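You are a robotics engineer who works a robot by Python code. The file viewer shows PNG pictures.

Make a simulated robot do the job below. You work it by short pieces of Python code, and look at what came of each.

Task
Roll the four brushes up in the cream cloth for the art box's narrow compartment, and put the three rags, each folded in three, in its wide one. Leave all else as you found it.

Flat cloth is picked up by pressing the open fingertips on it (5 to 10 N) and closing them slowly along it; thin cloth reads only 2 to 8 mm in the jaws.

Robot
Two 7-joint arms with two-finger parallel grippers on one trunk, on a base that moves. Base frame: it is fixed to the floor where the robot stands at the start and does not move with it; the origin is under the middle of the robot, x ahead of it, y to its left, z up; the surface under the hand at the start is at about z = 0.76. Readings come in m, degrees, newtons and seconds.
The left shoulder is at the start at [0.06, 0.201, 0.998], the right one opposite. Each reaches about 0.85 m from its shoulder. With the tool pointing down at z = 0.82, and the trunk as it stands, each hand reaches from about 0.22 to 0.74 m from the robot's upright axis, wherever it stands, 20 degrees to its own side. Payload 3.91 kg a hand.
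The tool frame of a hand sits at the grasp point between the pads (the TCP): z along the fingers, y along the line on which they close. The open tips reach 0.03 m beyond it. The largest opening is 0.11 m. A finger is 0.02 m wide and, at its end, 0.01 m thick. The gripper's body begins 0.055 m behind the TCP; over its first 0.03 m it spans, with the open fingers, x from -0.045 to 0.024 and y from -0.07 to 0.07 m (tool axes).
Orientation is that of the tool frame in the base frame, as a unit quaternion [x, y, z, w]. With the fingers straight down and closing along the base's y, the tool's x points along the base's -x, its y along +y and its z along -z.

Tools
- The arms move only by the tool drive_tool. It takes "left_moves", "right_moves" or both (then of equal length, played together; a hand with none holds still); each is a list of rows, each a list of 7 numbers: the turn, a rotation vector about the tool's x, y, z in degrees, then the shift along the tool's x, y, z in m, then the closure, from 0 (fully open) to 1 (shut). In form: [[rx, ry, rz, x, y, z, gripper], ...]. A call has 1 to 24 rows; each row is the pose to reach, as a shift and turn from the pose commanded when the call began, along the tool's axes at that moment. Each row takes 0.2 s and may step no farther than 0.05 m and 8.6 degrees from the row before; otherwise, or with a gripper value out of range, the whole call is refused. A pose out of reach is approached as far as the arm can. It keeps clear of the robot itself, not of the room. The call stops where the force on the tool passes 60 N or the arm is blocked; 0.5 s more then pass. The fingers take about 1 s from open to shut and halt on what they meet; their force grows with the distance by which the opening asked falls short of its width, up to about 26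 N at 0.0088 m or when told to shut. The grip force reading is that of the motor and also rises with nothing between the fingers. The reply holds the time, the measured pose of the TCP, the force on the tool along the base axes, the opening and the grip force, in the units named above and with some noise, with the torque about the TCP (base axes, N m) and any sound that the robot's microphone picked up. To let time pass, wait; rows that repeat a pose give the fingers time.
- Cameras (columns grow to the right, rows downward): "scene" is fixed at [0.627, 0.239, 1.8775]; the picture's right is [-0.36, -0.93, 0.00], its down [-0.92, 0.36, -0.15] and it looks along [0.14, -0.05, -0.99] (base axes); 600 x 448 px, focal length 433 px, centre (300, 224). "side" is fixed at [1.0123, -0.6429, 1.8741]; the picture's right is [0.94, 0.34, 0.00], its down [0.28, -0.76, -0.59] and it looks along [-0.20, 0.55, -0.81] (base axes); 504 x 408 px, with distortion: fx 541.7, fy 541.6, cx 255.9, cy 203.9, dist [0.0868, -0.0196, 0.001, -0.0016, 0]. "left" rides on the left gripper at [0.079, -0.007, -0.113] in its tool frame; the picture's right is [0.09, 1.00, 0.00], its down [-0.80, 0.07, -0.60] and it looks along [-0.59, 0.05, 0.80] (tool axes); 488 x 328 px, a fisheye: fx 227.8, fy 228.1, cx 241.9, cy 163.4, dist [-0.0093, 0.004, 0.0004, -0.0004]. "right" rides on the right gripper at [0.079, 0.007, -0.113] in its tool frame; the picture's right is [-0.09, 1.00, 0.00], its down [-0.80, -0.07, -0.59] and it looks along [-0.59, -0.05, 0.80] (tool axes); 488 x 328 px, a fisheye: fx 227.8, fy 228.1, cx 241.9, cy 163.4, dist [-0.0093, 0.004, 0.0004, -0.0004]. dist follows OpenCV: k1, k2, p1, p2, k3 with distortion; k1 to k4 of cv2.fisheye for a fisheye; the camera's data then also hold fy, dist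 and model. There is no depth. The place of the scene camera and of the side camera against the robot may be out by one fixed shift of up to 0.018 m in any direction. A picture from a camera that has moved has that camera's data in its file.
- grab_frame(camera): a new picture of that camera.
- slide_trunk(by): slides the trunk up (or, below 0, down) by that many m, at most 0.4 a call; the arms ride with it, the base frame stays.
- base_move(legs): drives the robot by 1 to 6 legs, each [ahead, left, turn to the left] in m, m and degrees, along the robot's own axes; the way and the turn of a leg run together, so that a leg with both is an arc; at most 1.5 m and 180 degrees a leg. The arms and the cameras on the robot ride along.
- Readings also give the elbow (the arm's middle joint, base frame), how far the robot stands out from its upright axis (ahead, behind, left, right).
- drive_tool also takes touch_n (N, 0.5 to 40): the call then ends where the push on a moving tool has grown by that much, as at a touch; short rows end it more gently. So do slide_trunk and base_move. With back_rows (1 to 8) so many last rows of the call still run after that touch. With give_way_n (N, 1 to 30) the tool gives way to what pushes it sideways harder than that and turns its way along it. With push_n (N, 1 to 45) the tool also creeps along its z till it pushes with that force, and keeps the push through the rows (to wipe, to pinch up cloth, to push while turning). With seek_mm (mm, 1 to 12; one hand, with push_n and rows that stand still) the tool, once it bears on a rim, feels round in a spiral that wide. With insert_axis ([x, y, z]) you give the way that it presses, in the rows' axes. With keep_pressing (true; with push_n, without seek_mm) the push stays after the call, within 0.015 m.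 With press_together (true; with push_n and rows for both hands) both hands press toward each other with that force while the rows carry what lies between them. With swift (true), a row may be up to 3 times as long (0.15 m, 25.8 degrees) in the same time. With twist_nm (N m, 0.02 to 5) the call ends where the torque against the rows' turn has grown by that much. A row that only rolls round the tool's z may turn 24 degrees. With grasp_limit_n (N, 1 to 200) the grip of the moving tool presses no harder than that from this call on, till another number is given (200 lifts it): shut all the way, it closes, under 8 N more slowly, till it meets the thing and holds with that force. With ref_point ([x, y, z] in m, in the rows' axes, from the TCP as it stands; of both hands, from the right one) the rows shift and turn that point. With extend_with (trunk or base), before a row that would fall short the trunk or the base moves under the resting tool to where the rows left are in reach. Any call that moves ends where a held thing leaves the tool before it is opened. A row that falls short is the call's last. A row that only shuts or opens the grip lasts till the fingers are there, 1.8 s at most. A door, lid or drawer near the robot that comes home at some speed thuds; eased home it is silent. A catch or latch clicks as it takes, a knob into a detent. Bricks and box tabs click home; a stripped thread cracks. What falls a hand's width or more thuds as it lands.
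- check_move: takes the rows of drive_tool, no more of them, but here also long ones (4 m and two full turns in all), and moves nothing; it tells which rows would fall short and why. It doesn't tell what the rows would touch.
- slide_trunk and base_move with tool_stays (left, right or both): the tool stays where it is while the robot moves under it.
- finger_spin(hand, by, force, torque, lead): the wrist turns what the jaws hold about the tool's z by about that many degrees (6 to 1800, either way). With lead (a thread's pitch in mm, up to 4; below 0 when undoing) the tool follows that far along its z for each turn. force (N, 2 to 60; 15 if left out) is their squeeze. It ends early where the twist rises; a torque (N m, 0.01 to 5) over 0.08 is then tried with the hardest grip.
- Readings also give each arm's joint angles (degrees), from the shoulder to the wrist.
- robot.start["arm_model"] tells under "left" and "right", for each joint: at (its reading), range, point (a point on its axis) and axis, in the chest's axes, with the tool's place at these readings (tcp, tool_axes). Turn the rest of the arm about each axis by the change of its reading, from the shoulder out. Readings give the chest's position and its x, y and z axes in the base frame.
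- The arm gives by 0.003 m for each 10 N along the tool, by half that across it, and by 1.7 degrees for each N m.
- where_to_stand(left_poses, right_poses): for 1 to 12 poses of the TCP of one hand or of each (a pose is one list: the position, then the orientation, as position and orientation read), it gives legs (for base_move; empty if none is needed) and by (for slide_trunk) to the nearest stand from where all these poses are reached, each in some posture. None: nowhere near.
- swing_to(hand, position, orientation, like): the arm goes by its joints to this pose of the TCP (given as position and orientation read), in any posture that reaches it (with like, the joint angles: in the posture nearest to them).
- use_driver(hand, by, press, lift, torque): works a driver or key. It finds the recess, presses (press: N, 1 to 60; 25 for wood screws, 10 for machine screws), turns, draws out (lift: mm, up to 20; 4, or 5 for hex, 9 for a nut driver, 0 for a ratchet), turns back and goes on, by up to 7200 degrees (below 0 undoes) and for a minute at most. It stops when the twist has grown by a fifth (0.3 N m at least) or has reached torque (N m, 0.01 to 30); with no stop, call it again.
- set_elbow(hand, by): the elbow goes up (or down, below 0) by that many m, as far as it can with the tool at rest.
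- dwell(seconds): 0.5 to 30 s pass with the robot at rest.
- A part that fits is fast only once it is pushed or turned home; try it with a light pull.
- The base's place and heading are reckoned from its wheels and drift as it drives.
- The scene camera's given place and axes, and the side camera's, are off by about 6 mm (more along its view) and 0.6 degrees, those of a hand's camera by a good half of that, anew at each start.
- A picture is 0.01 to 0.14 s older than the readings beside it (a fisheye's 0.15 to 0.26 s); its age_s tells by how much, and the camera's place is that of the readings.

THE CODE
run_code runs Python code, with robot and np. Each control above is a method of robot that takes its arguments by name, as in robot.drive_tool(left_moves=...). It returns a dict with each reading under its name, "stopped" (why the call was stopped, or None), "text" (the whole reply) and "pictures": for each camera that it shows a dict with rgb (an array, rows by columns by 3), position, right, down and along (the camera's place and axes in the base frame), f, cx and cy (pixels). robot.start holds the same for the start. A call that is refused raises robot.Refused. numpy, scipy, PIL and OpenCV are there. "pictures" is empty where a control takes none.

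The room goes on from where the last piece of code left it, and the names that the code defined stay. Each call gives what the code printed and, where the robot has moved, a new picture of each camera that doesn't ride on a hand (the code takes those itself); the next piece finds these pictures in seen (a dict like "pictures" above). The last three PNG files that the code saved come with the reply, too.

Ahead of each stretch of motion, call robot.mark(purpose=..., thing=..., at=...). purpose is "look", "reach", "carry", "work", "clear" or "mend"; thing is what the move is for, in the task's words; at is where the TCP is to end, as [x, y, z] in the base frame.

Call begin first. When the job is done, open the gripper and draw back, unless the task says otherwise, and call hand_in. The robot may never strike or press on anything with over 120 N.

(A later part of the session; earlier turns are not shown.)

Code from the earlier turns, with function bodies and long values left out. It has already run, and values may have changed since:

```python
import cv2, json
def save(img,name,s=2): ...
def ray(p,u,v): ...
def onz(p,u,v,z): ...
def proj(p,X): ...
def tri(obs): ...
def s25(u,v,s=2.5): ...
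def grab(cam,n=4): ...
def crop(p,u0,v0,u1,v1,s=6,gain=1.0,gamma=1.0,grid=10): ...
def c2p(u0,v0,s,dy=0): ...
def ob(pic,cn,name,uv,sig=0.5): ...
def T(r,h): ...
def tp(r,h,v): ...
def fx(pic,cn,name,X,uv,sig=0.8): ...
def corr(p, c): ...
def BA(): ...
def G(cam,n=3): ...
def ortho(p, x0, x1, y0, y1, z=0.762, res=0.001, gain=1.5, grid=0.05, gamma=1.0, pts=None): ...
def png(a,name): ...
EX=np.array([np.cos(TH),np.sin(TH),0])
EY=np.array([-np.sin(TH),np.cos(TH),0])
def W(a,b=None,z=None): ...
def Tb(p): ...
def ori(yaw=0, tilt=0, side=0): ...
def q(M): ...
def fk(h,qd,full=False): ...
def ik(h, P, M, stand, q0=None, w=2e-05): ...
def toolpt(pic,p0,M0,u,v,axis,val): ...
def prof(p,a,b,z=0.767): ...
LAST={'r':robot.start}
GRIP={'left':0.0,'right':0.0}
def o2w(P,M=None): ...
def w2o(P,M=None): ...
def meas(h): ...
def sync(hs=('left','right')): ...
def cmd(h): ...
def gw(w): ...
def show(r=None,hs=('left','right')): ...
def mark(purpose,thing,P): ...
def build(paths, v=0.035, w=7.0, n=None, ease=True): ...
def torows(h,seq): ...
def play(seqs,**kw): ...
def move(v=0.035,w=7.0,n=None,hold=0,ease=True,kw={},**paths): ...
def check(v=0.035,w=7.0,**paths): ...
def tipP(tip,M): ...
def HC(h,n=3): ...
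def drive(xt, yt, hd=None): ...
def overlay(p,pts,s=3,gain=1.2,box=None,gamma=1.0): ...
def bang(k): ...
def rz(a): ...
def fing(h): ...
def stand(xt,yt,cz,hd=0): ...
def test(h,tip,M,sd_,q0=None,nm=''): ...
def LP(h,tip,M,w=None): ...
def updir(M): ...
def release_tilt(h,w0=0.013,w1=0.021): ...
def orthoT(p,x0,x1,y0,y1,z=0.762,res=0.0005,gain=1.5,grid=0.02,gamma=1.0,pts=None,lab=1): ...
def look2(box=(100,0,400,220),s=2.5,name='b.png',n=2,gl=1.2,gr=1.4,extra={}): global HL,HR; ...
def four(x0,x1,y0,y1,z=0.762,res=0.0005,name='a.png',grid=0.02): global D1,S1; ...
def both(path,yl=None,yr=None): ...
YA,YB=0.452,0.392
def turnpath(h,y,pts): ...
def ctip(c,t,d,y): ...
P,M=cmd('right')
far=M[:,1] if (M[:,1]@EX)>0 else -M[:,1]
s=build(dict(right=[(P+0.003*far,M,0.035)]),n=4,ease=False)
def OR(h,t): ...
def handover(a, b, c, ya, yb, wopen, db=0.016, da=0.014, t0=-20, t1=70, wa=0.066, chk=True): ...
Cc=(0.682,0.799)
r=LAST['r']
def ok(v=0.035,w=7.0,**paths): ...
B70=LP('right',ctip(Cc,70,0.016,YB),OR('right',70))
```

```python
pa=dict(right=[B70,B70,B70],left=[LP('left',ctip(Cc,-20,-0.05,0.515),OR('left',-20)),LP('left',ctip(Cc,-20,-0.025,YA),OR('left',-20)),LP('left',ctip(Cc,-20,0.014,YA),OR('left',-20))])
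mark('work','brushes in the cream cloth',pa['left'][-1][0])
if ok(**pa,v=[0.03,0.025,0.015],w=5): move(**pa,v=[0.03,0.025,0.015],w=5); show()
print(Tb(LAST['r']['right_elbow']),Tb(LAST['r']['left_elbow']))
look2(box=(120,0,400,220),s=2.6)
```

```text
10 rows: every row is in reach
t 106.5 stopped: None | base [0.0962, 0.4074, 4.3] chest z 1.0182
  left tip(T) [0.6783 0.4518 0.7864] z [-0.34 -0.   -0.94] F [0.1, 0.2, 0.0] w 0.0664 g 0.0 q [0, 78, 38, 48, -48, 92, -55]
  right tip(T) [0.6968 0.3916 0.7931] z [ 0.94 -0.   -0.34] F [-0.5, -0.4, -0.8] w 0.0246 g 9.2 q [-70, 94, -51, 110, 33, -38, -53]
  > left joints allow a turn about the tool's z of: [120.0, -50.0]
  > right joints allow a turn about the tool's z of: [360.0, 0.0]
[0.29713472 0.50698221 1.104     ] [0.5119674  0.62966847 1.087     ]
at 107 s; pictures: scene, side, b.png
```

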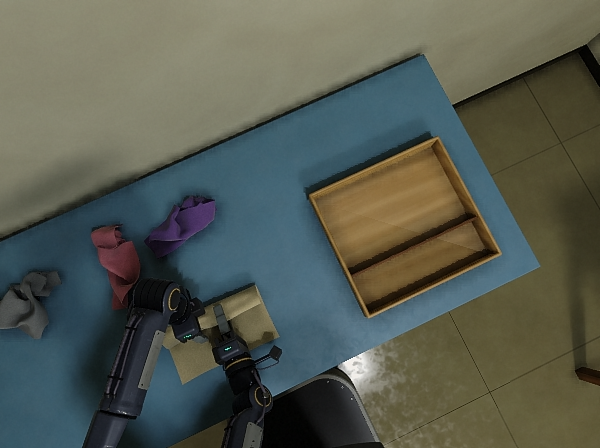

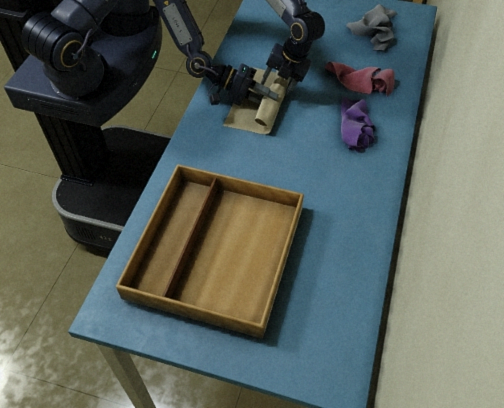

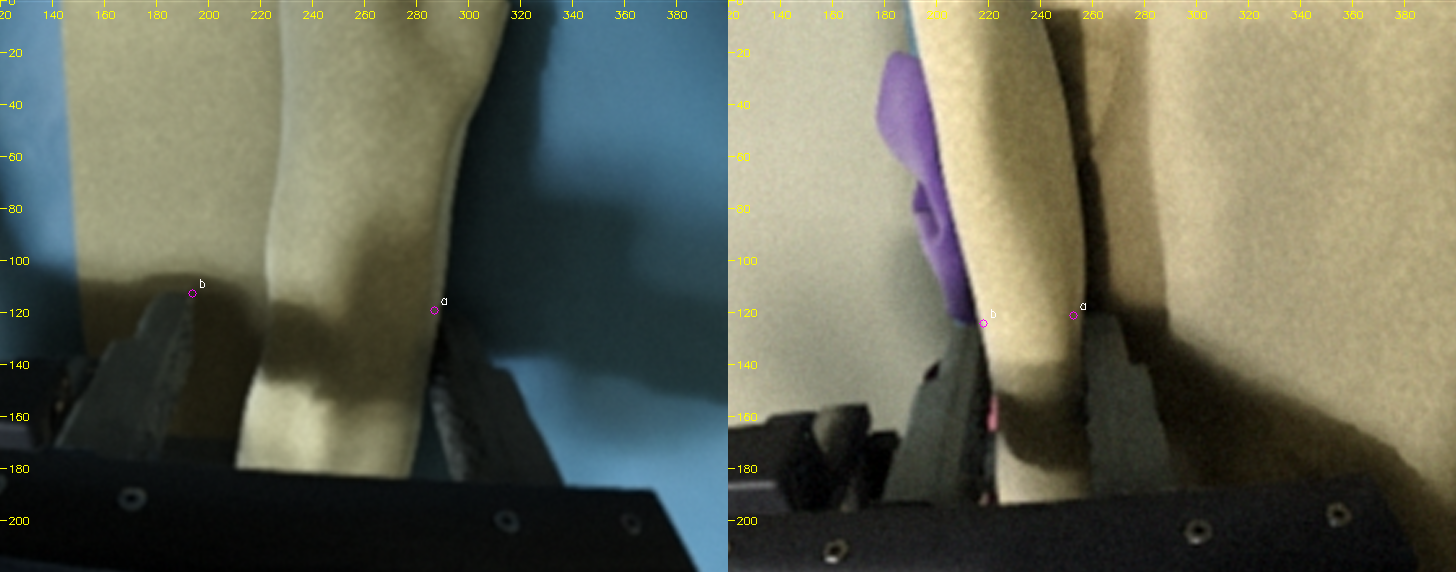

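```python
def regrip(h,sh,wm=0.04):
    sync(); P,M=cmd(h); far=M[:,1] if (M[:,1]@EX)>0 else -M[:,1]
    mark('work','brushes in the cream cloth',P+sh*far)
    s=build({h:[(P+sh*far,M,wm)]},n=4,ease=False); s[h]+=[(P+sh*far,M,1.0)]*3
    play(s,grasp_limit_n=10); show()
def centre(h,d):
    P,M=meas(h); c=Tb(P+(0.03-d)*M[:,2]); return (c[0],c[2])
regrip('left',0.005,0.045)
def handover(a,b,c,ya,yb,wopen,db=0.016,da=0.014,t0=-20,t1=70,tb0=-20,wa=0.066,go=True,gap=0.0):
    sync(); sg=1 if a=='left' else -1
    P,M=cmd(a); w0=LAST['r'][a+'_width']; P1=P+updir(M)*((wopen-w0)/2-0.002)
    A=[(P1-0.04*M[:,2]+sg*0.005*EY,M,None)]
    for t,d,y in ((50,-0.052,yb+sg*(0.138+gap)),(15,-0.056,yb+sg*(0.153+gap)),(t0+2,-0.05,yb+sg*(0.118+gap)),(t0,-0.025,ya),(t0,da,ya)):
        A.append(LP(a,ctip(c,t,d,y),OR(a,t),wa))
    B=[(*cmd(b),None)]+[LP(b,ctip(c,t,db,yb),OR(b,t)) for t in (tb0+8,22,t1-12,t1,t1)]
    vv=[0.02,0.035,0.035,0.035,0.03,0.015]
    if not ok(**{a:A,b:B},v=vv) or not go: return False
    GRIP[a]=gw(w0)
    mark('clear','brushes in the cream cloth',A[0][0])
    move(**{a:[(P1,M,wopen)]},n=2,hold=1)
    mark('work','brushes in the cream cloth',B[-1][0])
    move(**{a:A,b:B},v=vv,w=7); show(); return True
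Cc=centre('left',0.013); print(Cc)
handover('right','left',(Cc[0],0.80),YB,YA,0.04,db=0.013,da=0.016,go=False)
```

```text
t 109.7 stopped: None | base [0.0962, 0.4074, 4.3] chest z 1.0182
  left tip(T) [0.6828 0.4518 0.7848] z [-0.35 -0.   -0.94] F [0.4, 0.6, 2.0] w 0.0262 g 8.9 q [-1, 79, 37, 46, -47, 93, -56]
  right tip(T) [0.6965 0.3916 0.7929] z [ 0.94 -0.   -0.34] F [-1.4, -0.5, -1.4] w 0.0248 g 9.4 q [-70, 94, -51, 110, 33, -38, -53]
  > left joints allow a turn about the tool's z of: [120.0, -50.0]
(np.float64(0.6873118171261688), np.float64(0.7969562831440625))
21 rows: every row is in reach
at 110 s; pictures: scene, side
```

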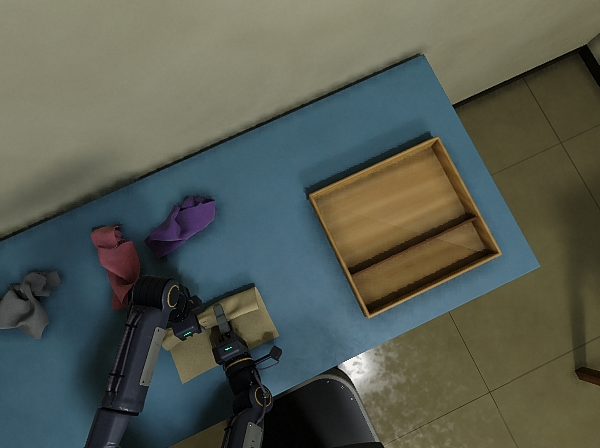

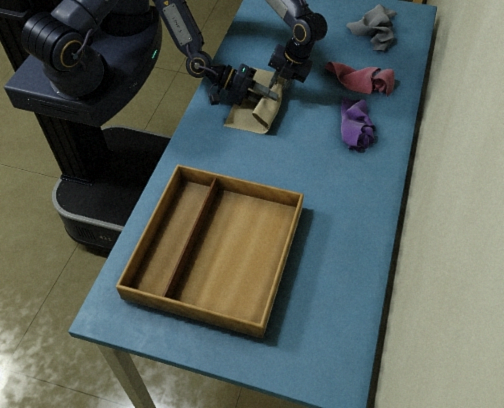

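```python
HL,HR=HC('left',4),HC('right',4); S1,D1=G('scene',4),G('side',4)
png(np.hstack([crop(HL,160,0,340,190,s=4,gain=1.5),crop(HR,160,0,340,190,s=4,gain=1.3)]),'a.png')
png(np.hstack([crop(S1,155,275,290,390,s=6,gain=1.6),crop(D1,215,55,305,145,s=6*115/90,gain=1.3)[:690]]),'b.png')
```

```text
at 113 s; pictures: a.png, b.png
```

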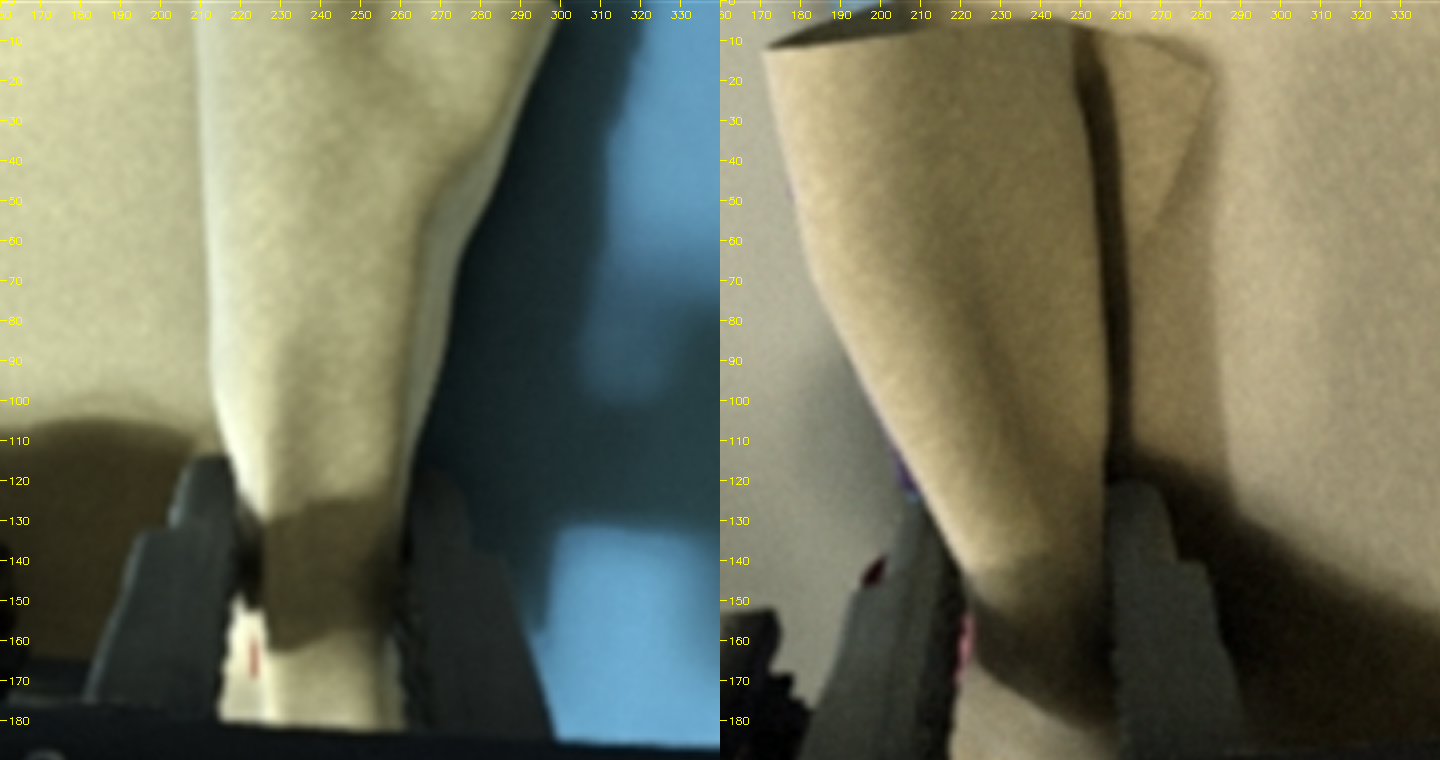

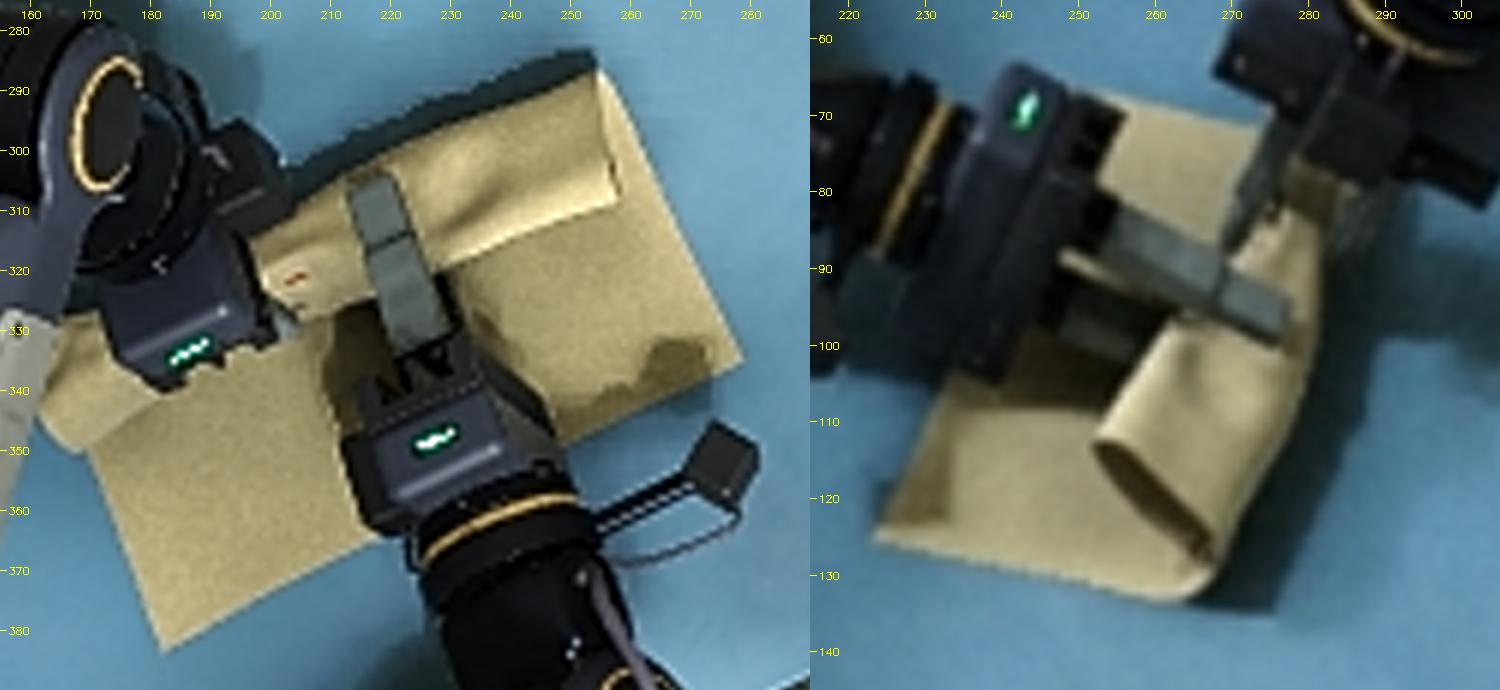

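```python
sync(); P,M=cmd('right'); P1=P+updir(M)*0.007
mark('clear','brushes in the cream cloth',P1-0.04*M[:,2])
GRIP['right']=gw(0.025)
move(right=[(P1,M,0.044)],left=[(None,None,None)],n=2,hold=3,kw=dict(grasp_limit_n=7)); show()
HL,HR=HC('left',2),HC('right',2); S1,D1=G('scene',2),G('side',2)
png(np.hstack([crop(HL,160,0,340,190,s=4,gain=1.5),crop(HR,160,0,340,190,s=4,gain=1.3)]),'a.png')
png(np.hstack([crop(S1,155,275,290,390,s=6,gain=1.6),crop(D1,215,55,305,145,s=6*115/90,gain=1.3)[:690]]),'b.png')
```

```text
t 113.7 stopped: None | base [0.0962, 0.4074, 4.3] chest z 1.0182
  left tip(T) [0.6822 0.4518 0.7842] z [-0.35 -0.   -0.94] F [-0.9, 0.7, 0.6] w 0.0251 g 7.0 q [0, 78, 37, 46, -47, 92, -56]
  right tip(T) [0.699  0.3918 0.7995] z [ 0.94 -0.   -0.34] F [-0.9, -0.3, -0.5] w 0.044 g 0.4 q [-70, 93, -52, 110, 33, -38, -54]
  > left joints allow a turn about the tool's z of: [120.0, -90.0]
  > right joints allow a turn about the tool's z of: [360.0, 0.0]
at 114 s; pictures: scene, side, a.png, b.png
```

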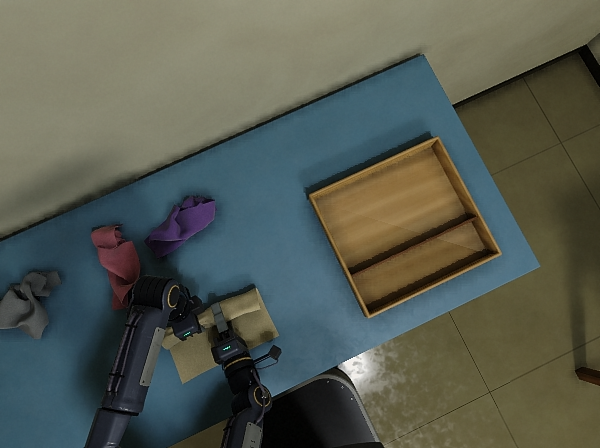

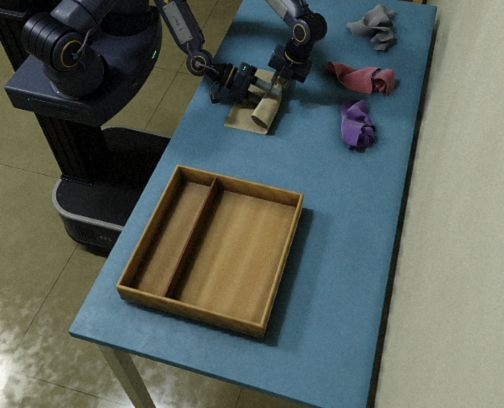

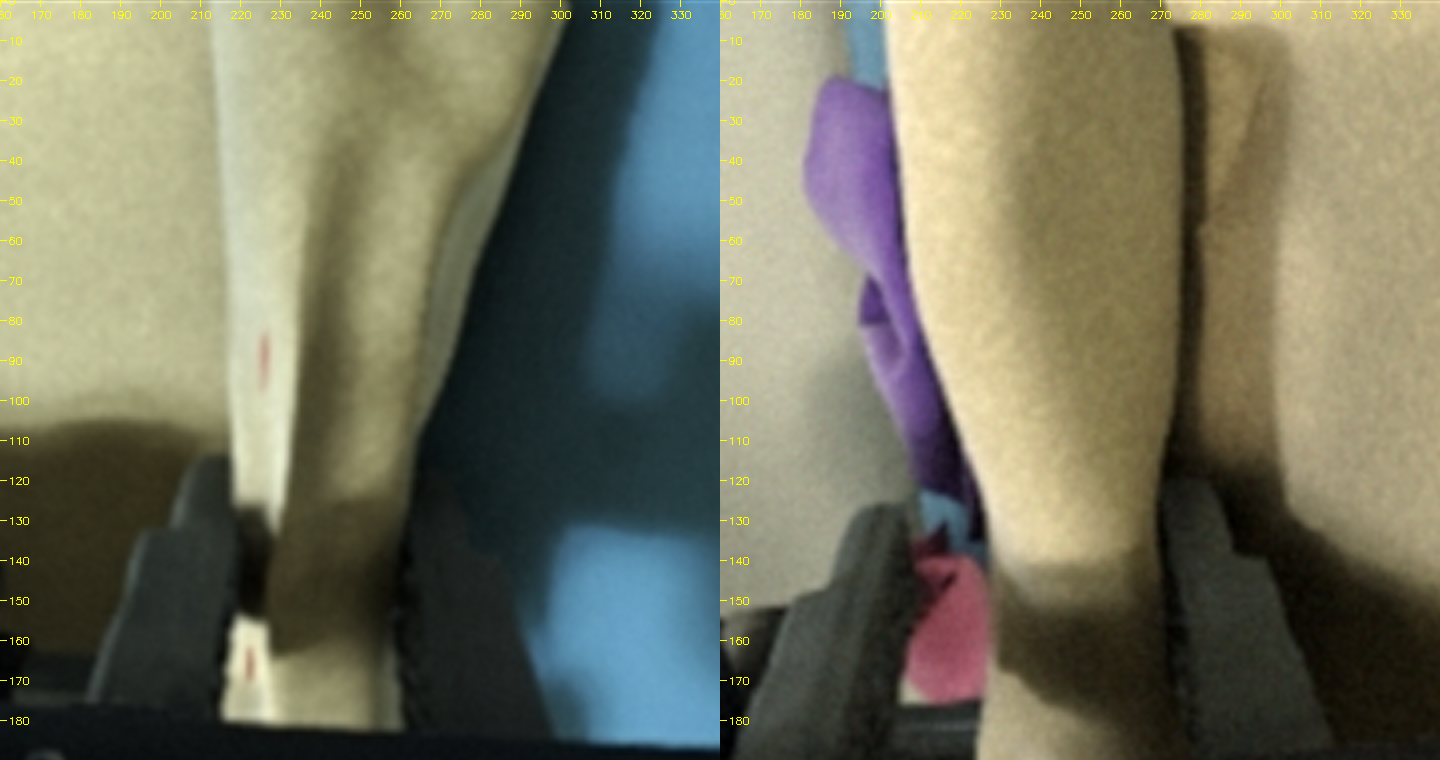

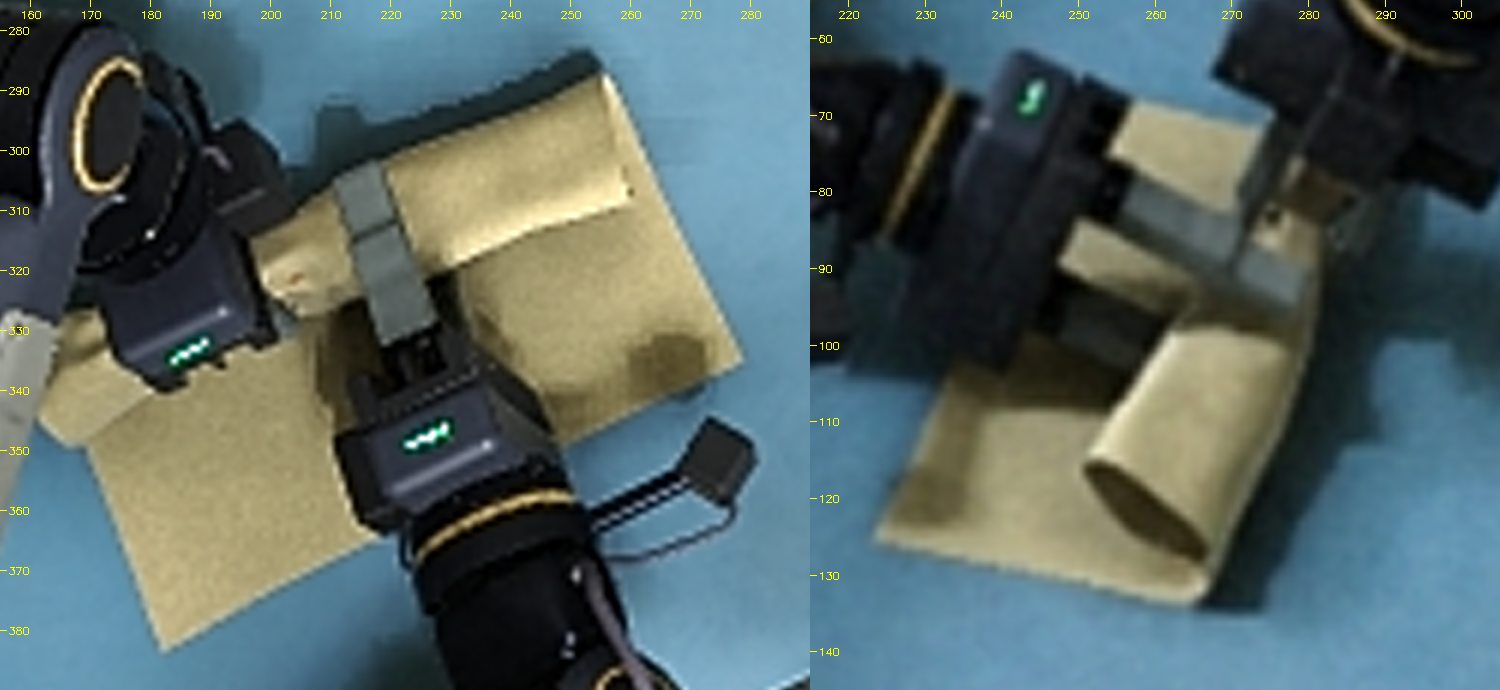

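```python
def swing(a,b,c,ya,yb,db=0.016,da=0.014,t0=-20,t1=70,tb0=-20,wa=0.07,gap=0.0,go=True):
    sync(); sg=1 if a=='left' else -1
    P,M=cmd(a)
    A=[(P-0.04*M[:,2]+sg*0.005*EY,M,None)]
    for t,d,y in ((50,-0.052,yb+sg*(0.138+gap)),(15,-0.056,yb+sg*(0.153+gap)),(t0+2,-0.052,yb+sg*(0.118+gap)),(t0,-0.028,ya),(t0,da,ya)):
        A.append(LP(a,ctip(c,t,d,y),OR(a,t),wa))
    B=[(*cmd(b),None)]+[LP(b,ctip(c,t,db,yb),OR(b,t)) for t in (tb0+8,22,t1-12,t1,t1)]
    vv=[0.02,0.035,0.035,0.035,0.03,0.015]
    if not ok(**{a:A,b:B},v=vv) or not go: return False
    mark('work','brushes in the cream cloth',B[-1][0])
    move(**{a:A,b:B},v=vv,w=7); show(); return True
def rollpics():
    global HL,HR,S1,D1
    HL,HR=HC('left',2),HC('right',2); S1,D1=G('scene',2),G('side',2)
    png(np.hstack([overlay(HL,fing('left'),box=(150,0,340,190),s=4,gain=1.3),overlay(HR,fing('right'),box=(150,0,340,190),s=4,gain=1.3)]),'a.png')
    png(np.hstack([orthoT(S1,0.54,0.76,0.24,0.60,z=0.78,gain=1.6),crop(D1,205,50,315,145,s=440/95,gain=1.3)[:440]]) if False else np.hstack([orthoT(S1,0.54,0.76,0.24,0.60,z=0.78,gain=1.6)[:440],cv2.resize(crop(D1,205,50,315,145,s=5,gain=1.3),(510,440))]),'b.png')
Cc=(0.687,0.798)
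swing('right','left',Cc,YB,YA,db=0.014,da=0.017); rollpics()
```

```text
22 rows: every row is in reach
t 121.1 stopped: None | base [0.0963, 0.4074, 4.3] chest z 1.018
  left tip(T) [0.7    0.4512 0.7939] z [ 0.94 -0.   -0.34] F [-0.3, 0.6, 0.3] w 0.024 g 7.5 q [-3, 70, 16, 113, -161, 78, 55]
  right tip(T) [0.6813 0.392  0.7821] z [-0.35  0.   -0.94] F [-0.2, 0.3, 0.1] w 0.0699 g 0.1 q [-20, 78, -11, 42, -2, 86, -70]
  > left joints allow a turn about the tool's z of: [180.0, -120.0]
  > right joints allow a turn about the tool's z of: [260.0, -110.0]
at 121 s; pictures: scene, side, a.png, b.png
```

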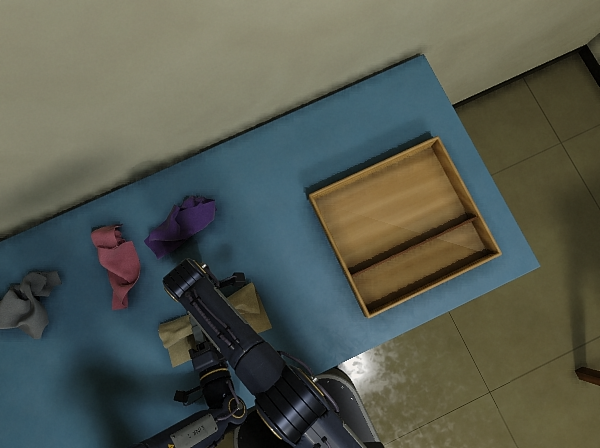

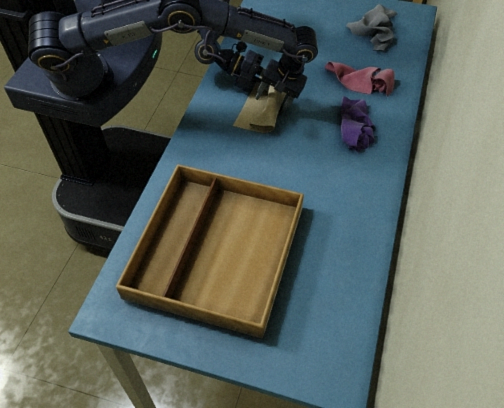

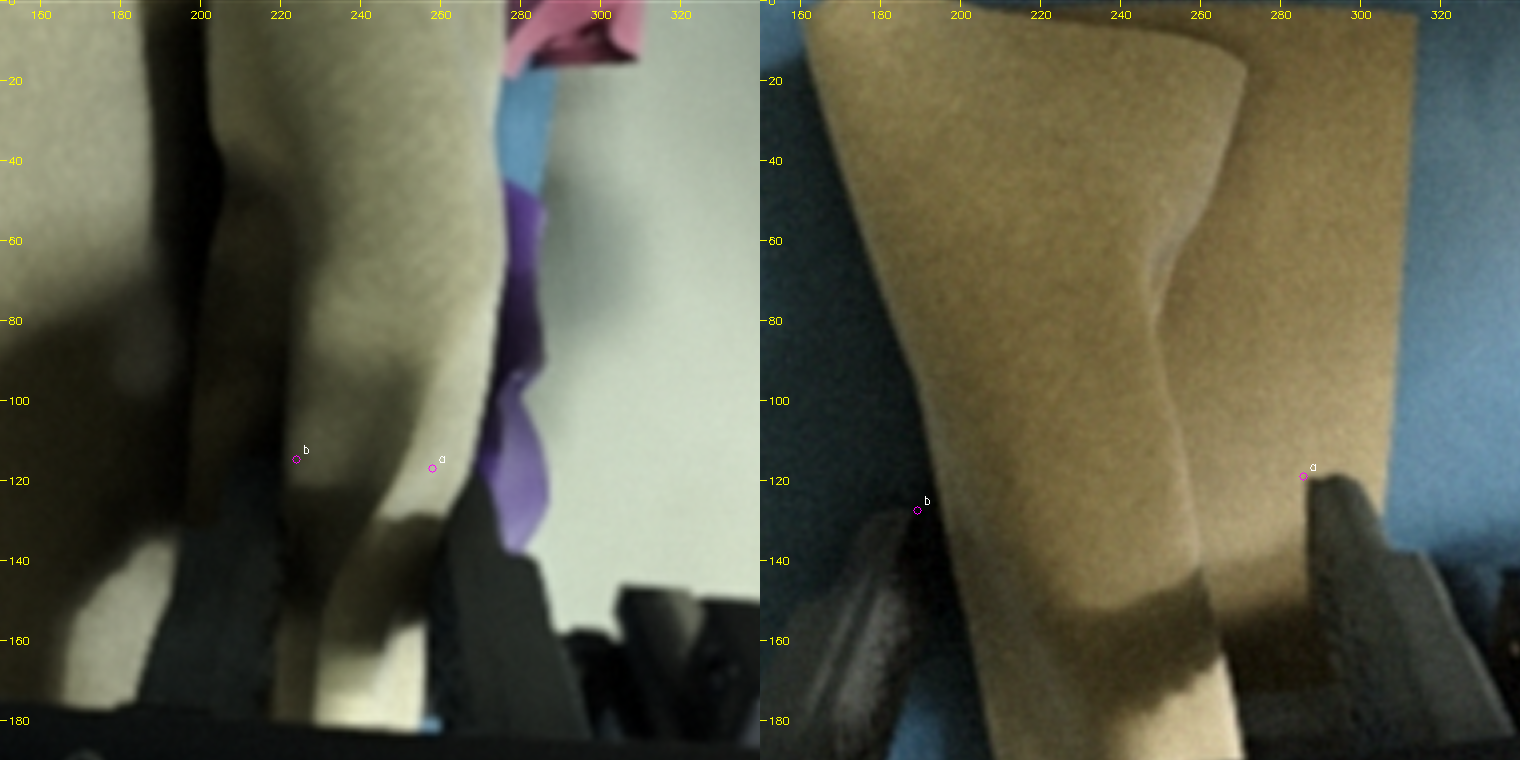

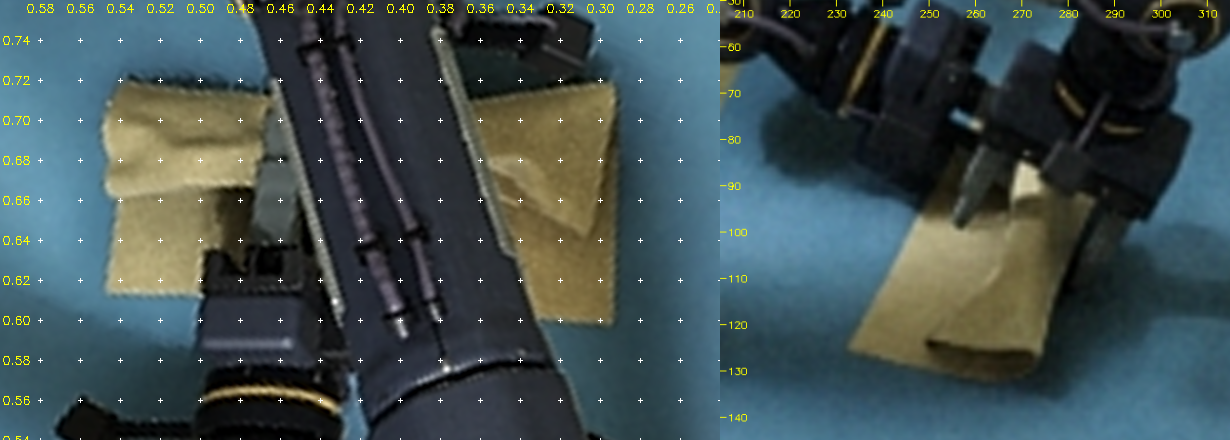

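```python
HL,HR=HC('left',4),HC('right',4); S1,D1=G('scene',4),G('side',4)
png(np.hstack([crop(D1,228,80,292,140,s=11,gain=1.7),crop(S1,220,275,280,335,s=11,gain=2.2)]),'a.png')
png(crop(HR,140,0,340,195,s=5,gain=1.7),'b.png')
```

```text
at 124 s; pictures: a.png, b.png
```

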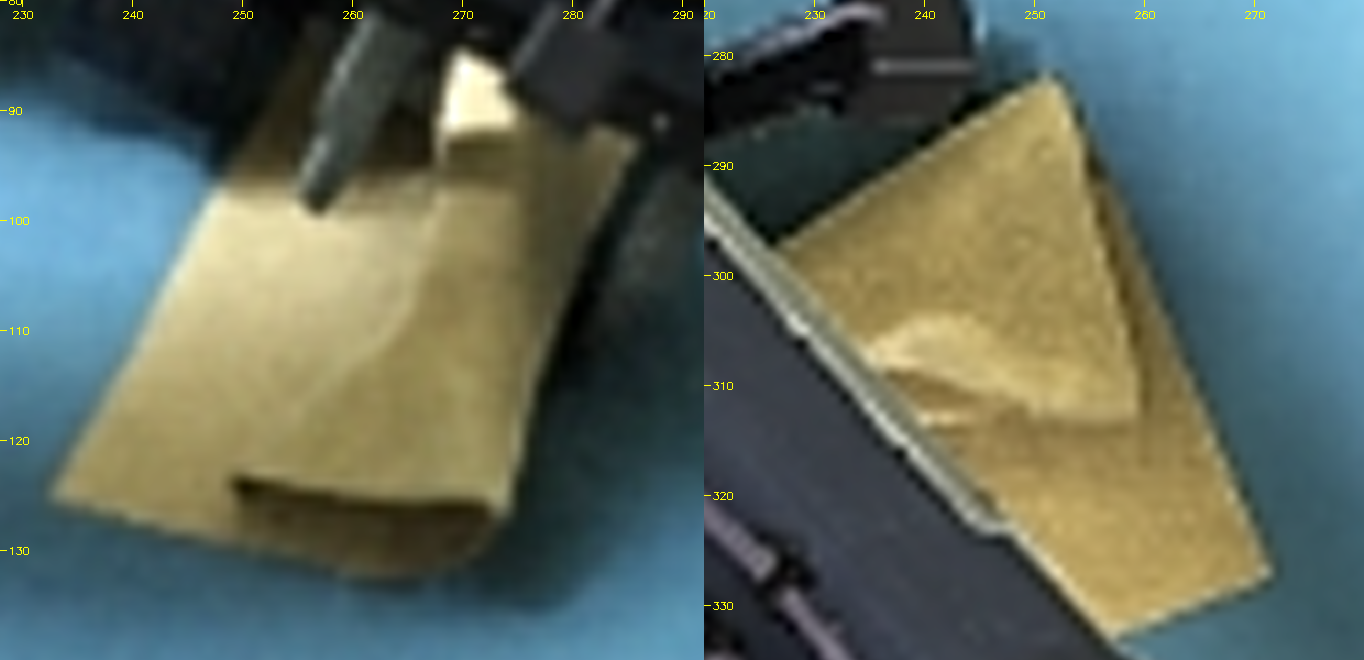

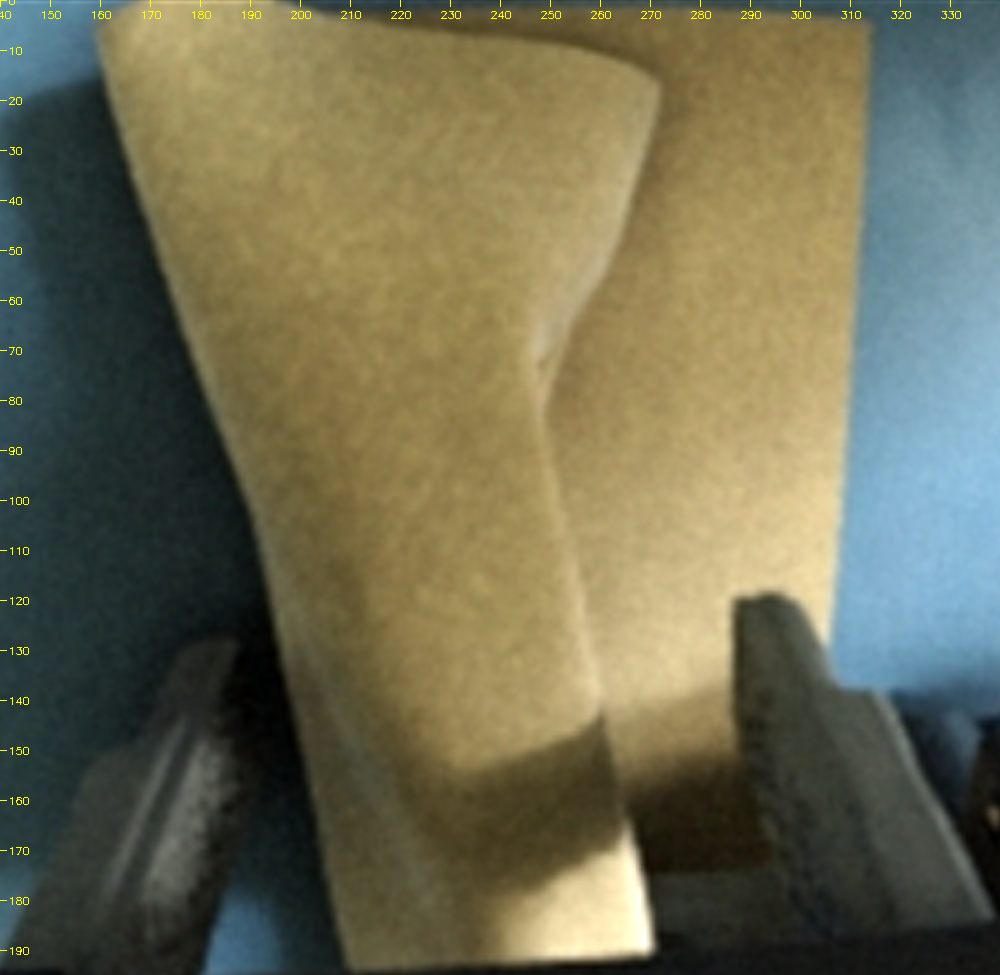

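```python
for nm,ob_ in dict(nearcorner=[(HR,271.5,17),(D1,249,123.7),(S1,259.5,313)],farcorner=[(D1,274.3,126),(S1,251,281.7)],kink=[(HR,247,72),(D1,262,112),(S1,243,304)],kink2=[(HR,247,72),(S1,243,304)],shadow=[(HR,260,142.5),(D1,268,92)],shadow2=[(HR,230,155),(D1,276,92)],tail=[(HR,314,4),(D1,232.5,125),(S1,271.5,327)]).items():
    X,e=tri(ob_); print(nm,Tb(X).round(3),e)
```

```text
nearcorner [0.642 0.31  0.767] [0.0014, 0.0008, 0.0015]
farcorner [0.718 0.293 0.797] [0.0, 0.0]
kink [0.675 0.336 0.798] [0.0062, 0.0043, 0.005]
kink2 [0.679 0.335 0.808] [0.0048, 0.0048]
shadow [0.681 0.371 0.836] [0.0054, 0.0054]
shadow2 [0.708 0.349 0.867] [0.0021, 0.0021]
tail [0.597 0.298 0.76 ] [0.0017, 0.0015, 0.002]
at 124 s; pictures: none, as the robot has not moved
```

```python
def swap(a,b,sh,wmid=0.04,wopen=0.044,f=7):
    # b takes over from a
    sync(); P,M=cmd(b); far=M[:,1] if (M[:,1]@EX)>0 else -M[:,1]; Pb=P+sh*far
    Pa,Ma=cmd(a); w0=LAST['r'][a+'_width']; P1=Pa+updir(Ma)*((wopen-w0)/2-0.003)
    mark('work','brushes in the cream cloth',Pb)
    g0=GRIP[b]; gm=gw(wmid)
    sb_=[(P+sh*far*u,M,g0+(gm-g0)*u) for u in(1/3,2/3,1)]+[(Pb,M,gm)]+[(Pb,M,1.0)]*5
    sa_=[(Pa,Ma,1.0)]*5+[(Pa+(P1-Pa)*.5,Ma,gw((w0+wopen)/2)),(P1,Ma,gw(wopen)),(P1,Ma,gw(wopen)),(P1,Ma,gw(wopen))]
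    play({a:sa_,b:sb_},grasp_limit_n=f); show()
swap('left','right',0.004); rollpics()
```

```text
t 129.5 stopped: None | base [0.0962, 0.4074, 4.3] chest z 1.018
  left tip(T) [0.7029 0.4515 0.8   ] z [ 0.94 -0.   -0.34] F [-0.8, 1.0, 1.1] w 0.0443 g 0.0 q [-3, 69, 16, 113, -161, 77, 55]
  right tip(T) [0.6861 0.3922 0.781 ] z [-0.34  0.01 -0.94] F [0.7, -0.4, 0.1] w 0.0162 g 5.7 q [-20, 78, -11, 40, -2, 86, -70]
  > left joints allow a turn about the tool's z of: [190.0, -130.0]
  > right joints allow a turn about the tool's z of: [260.0, -110.0]
at 130 s; pictures: scene, side, a.png, b.png
```

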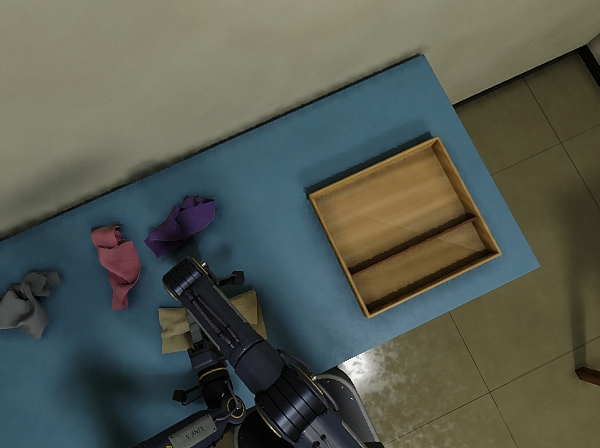

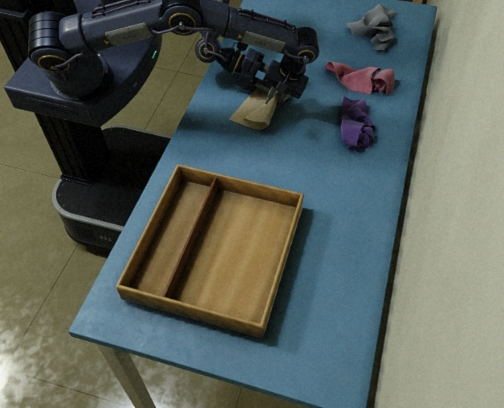

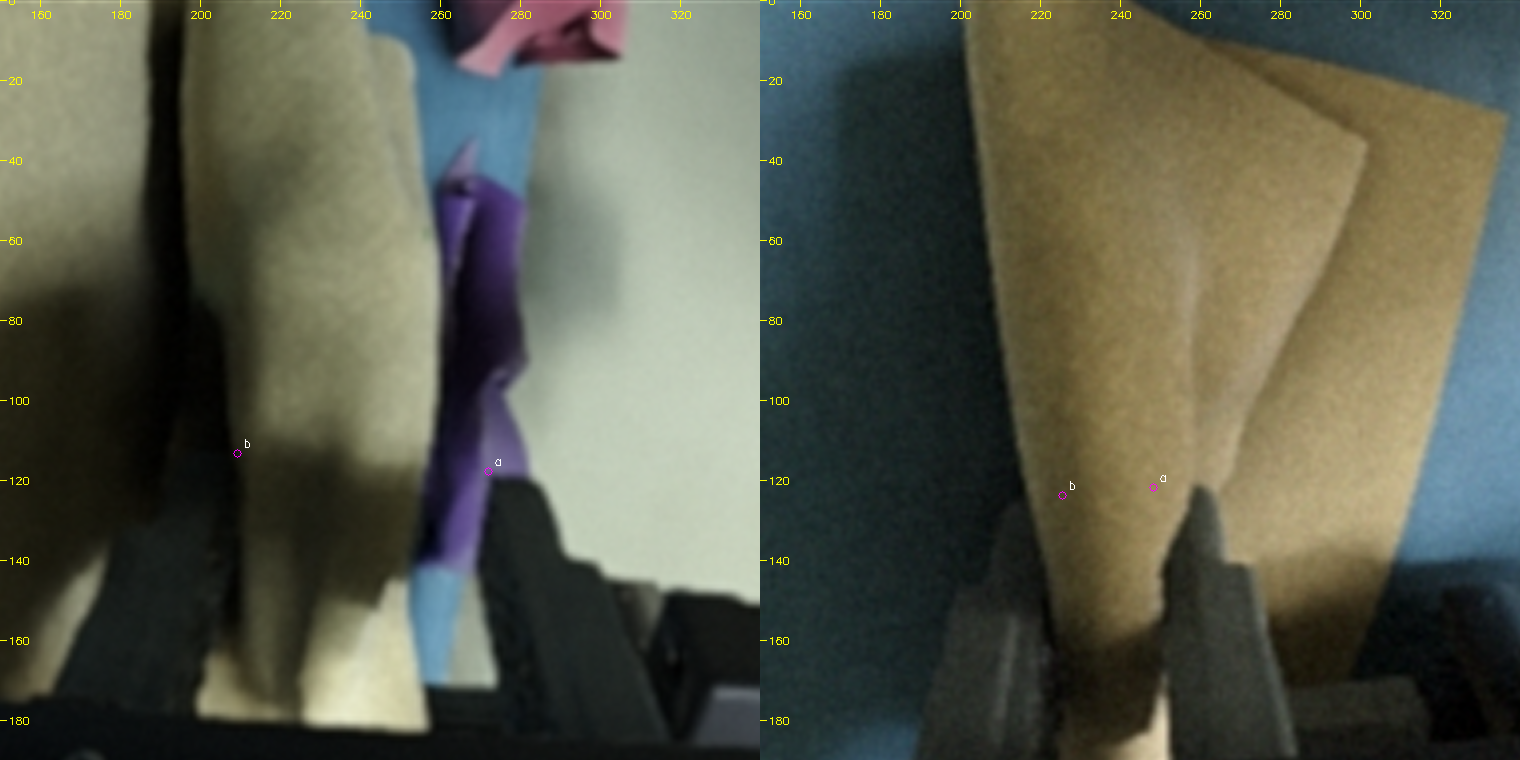

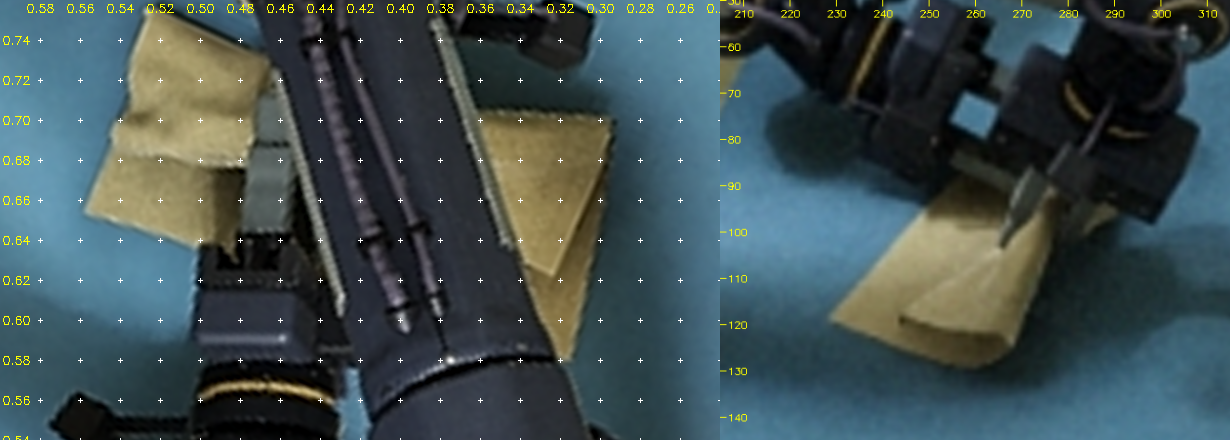

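```python
HL,HR=HC('left',4),HC('right',4); S1,D1=G('scene',4),G('side',4)
png(np.hstack([crop(D1,220,70,295,140,s=9,gain=1.7),crop(S1,150,285,280,355,s=9,gain=2.0)[:,:820]]),'a.png')
png(np.hstack([crop(HL,120,0,320,195,s=3.7,gain=2.0,gamma=.7),crop(HR,160,0,360,195,s=3.7,gain=1.7,gamma=.8)]),'b.png')
r=robot.dwell(seconds=0.6); LAST['r']=r; show(); print(r['left_moment'],r['right_moment'])
```

```text
t 130.1 stopped: None | base [0.0962, 0.4074, 4.3] chest z 1.018
  left tip(T) [0.7028 0.4515 0.7999] z [ 0.94 -0.   -0.34] F [-0.8, 1.3, 1.1] w 0.0443 g 0.0 q [-3, 69, 16, 113, -161, 77, 55]
  right tip(T) [0.6862 0.3923 0.7811] z [-0.34  0.01 -0.94] F [0.7, -0.5, 0.1] w 0.0162 g 6.8 q [-20, 78, -11, 40, -2, 86, -70]
[-0.01, 0.09, -0.13] [-0.04, -0.03, -0.02]
at 130 s; pictures: scene, side, a.png, b.png
```

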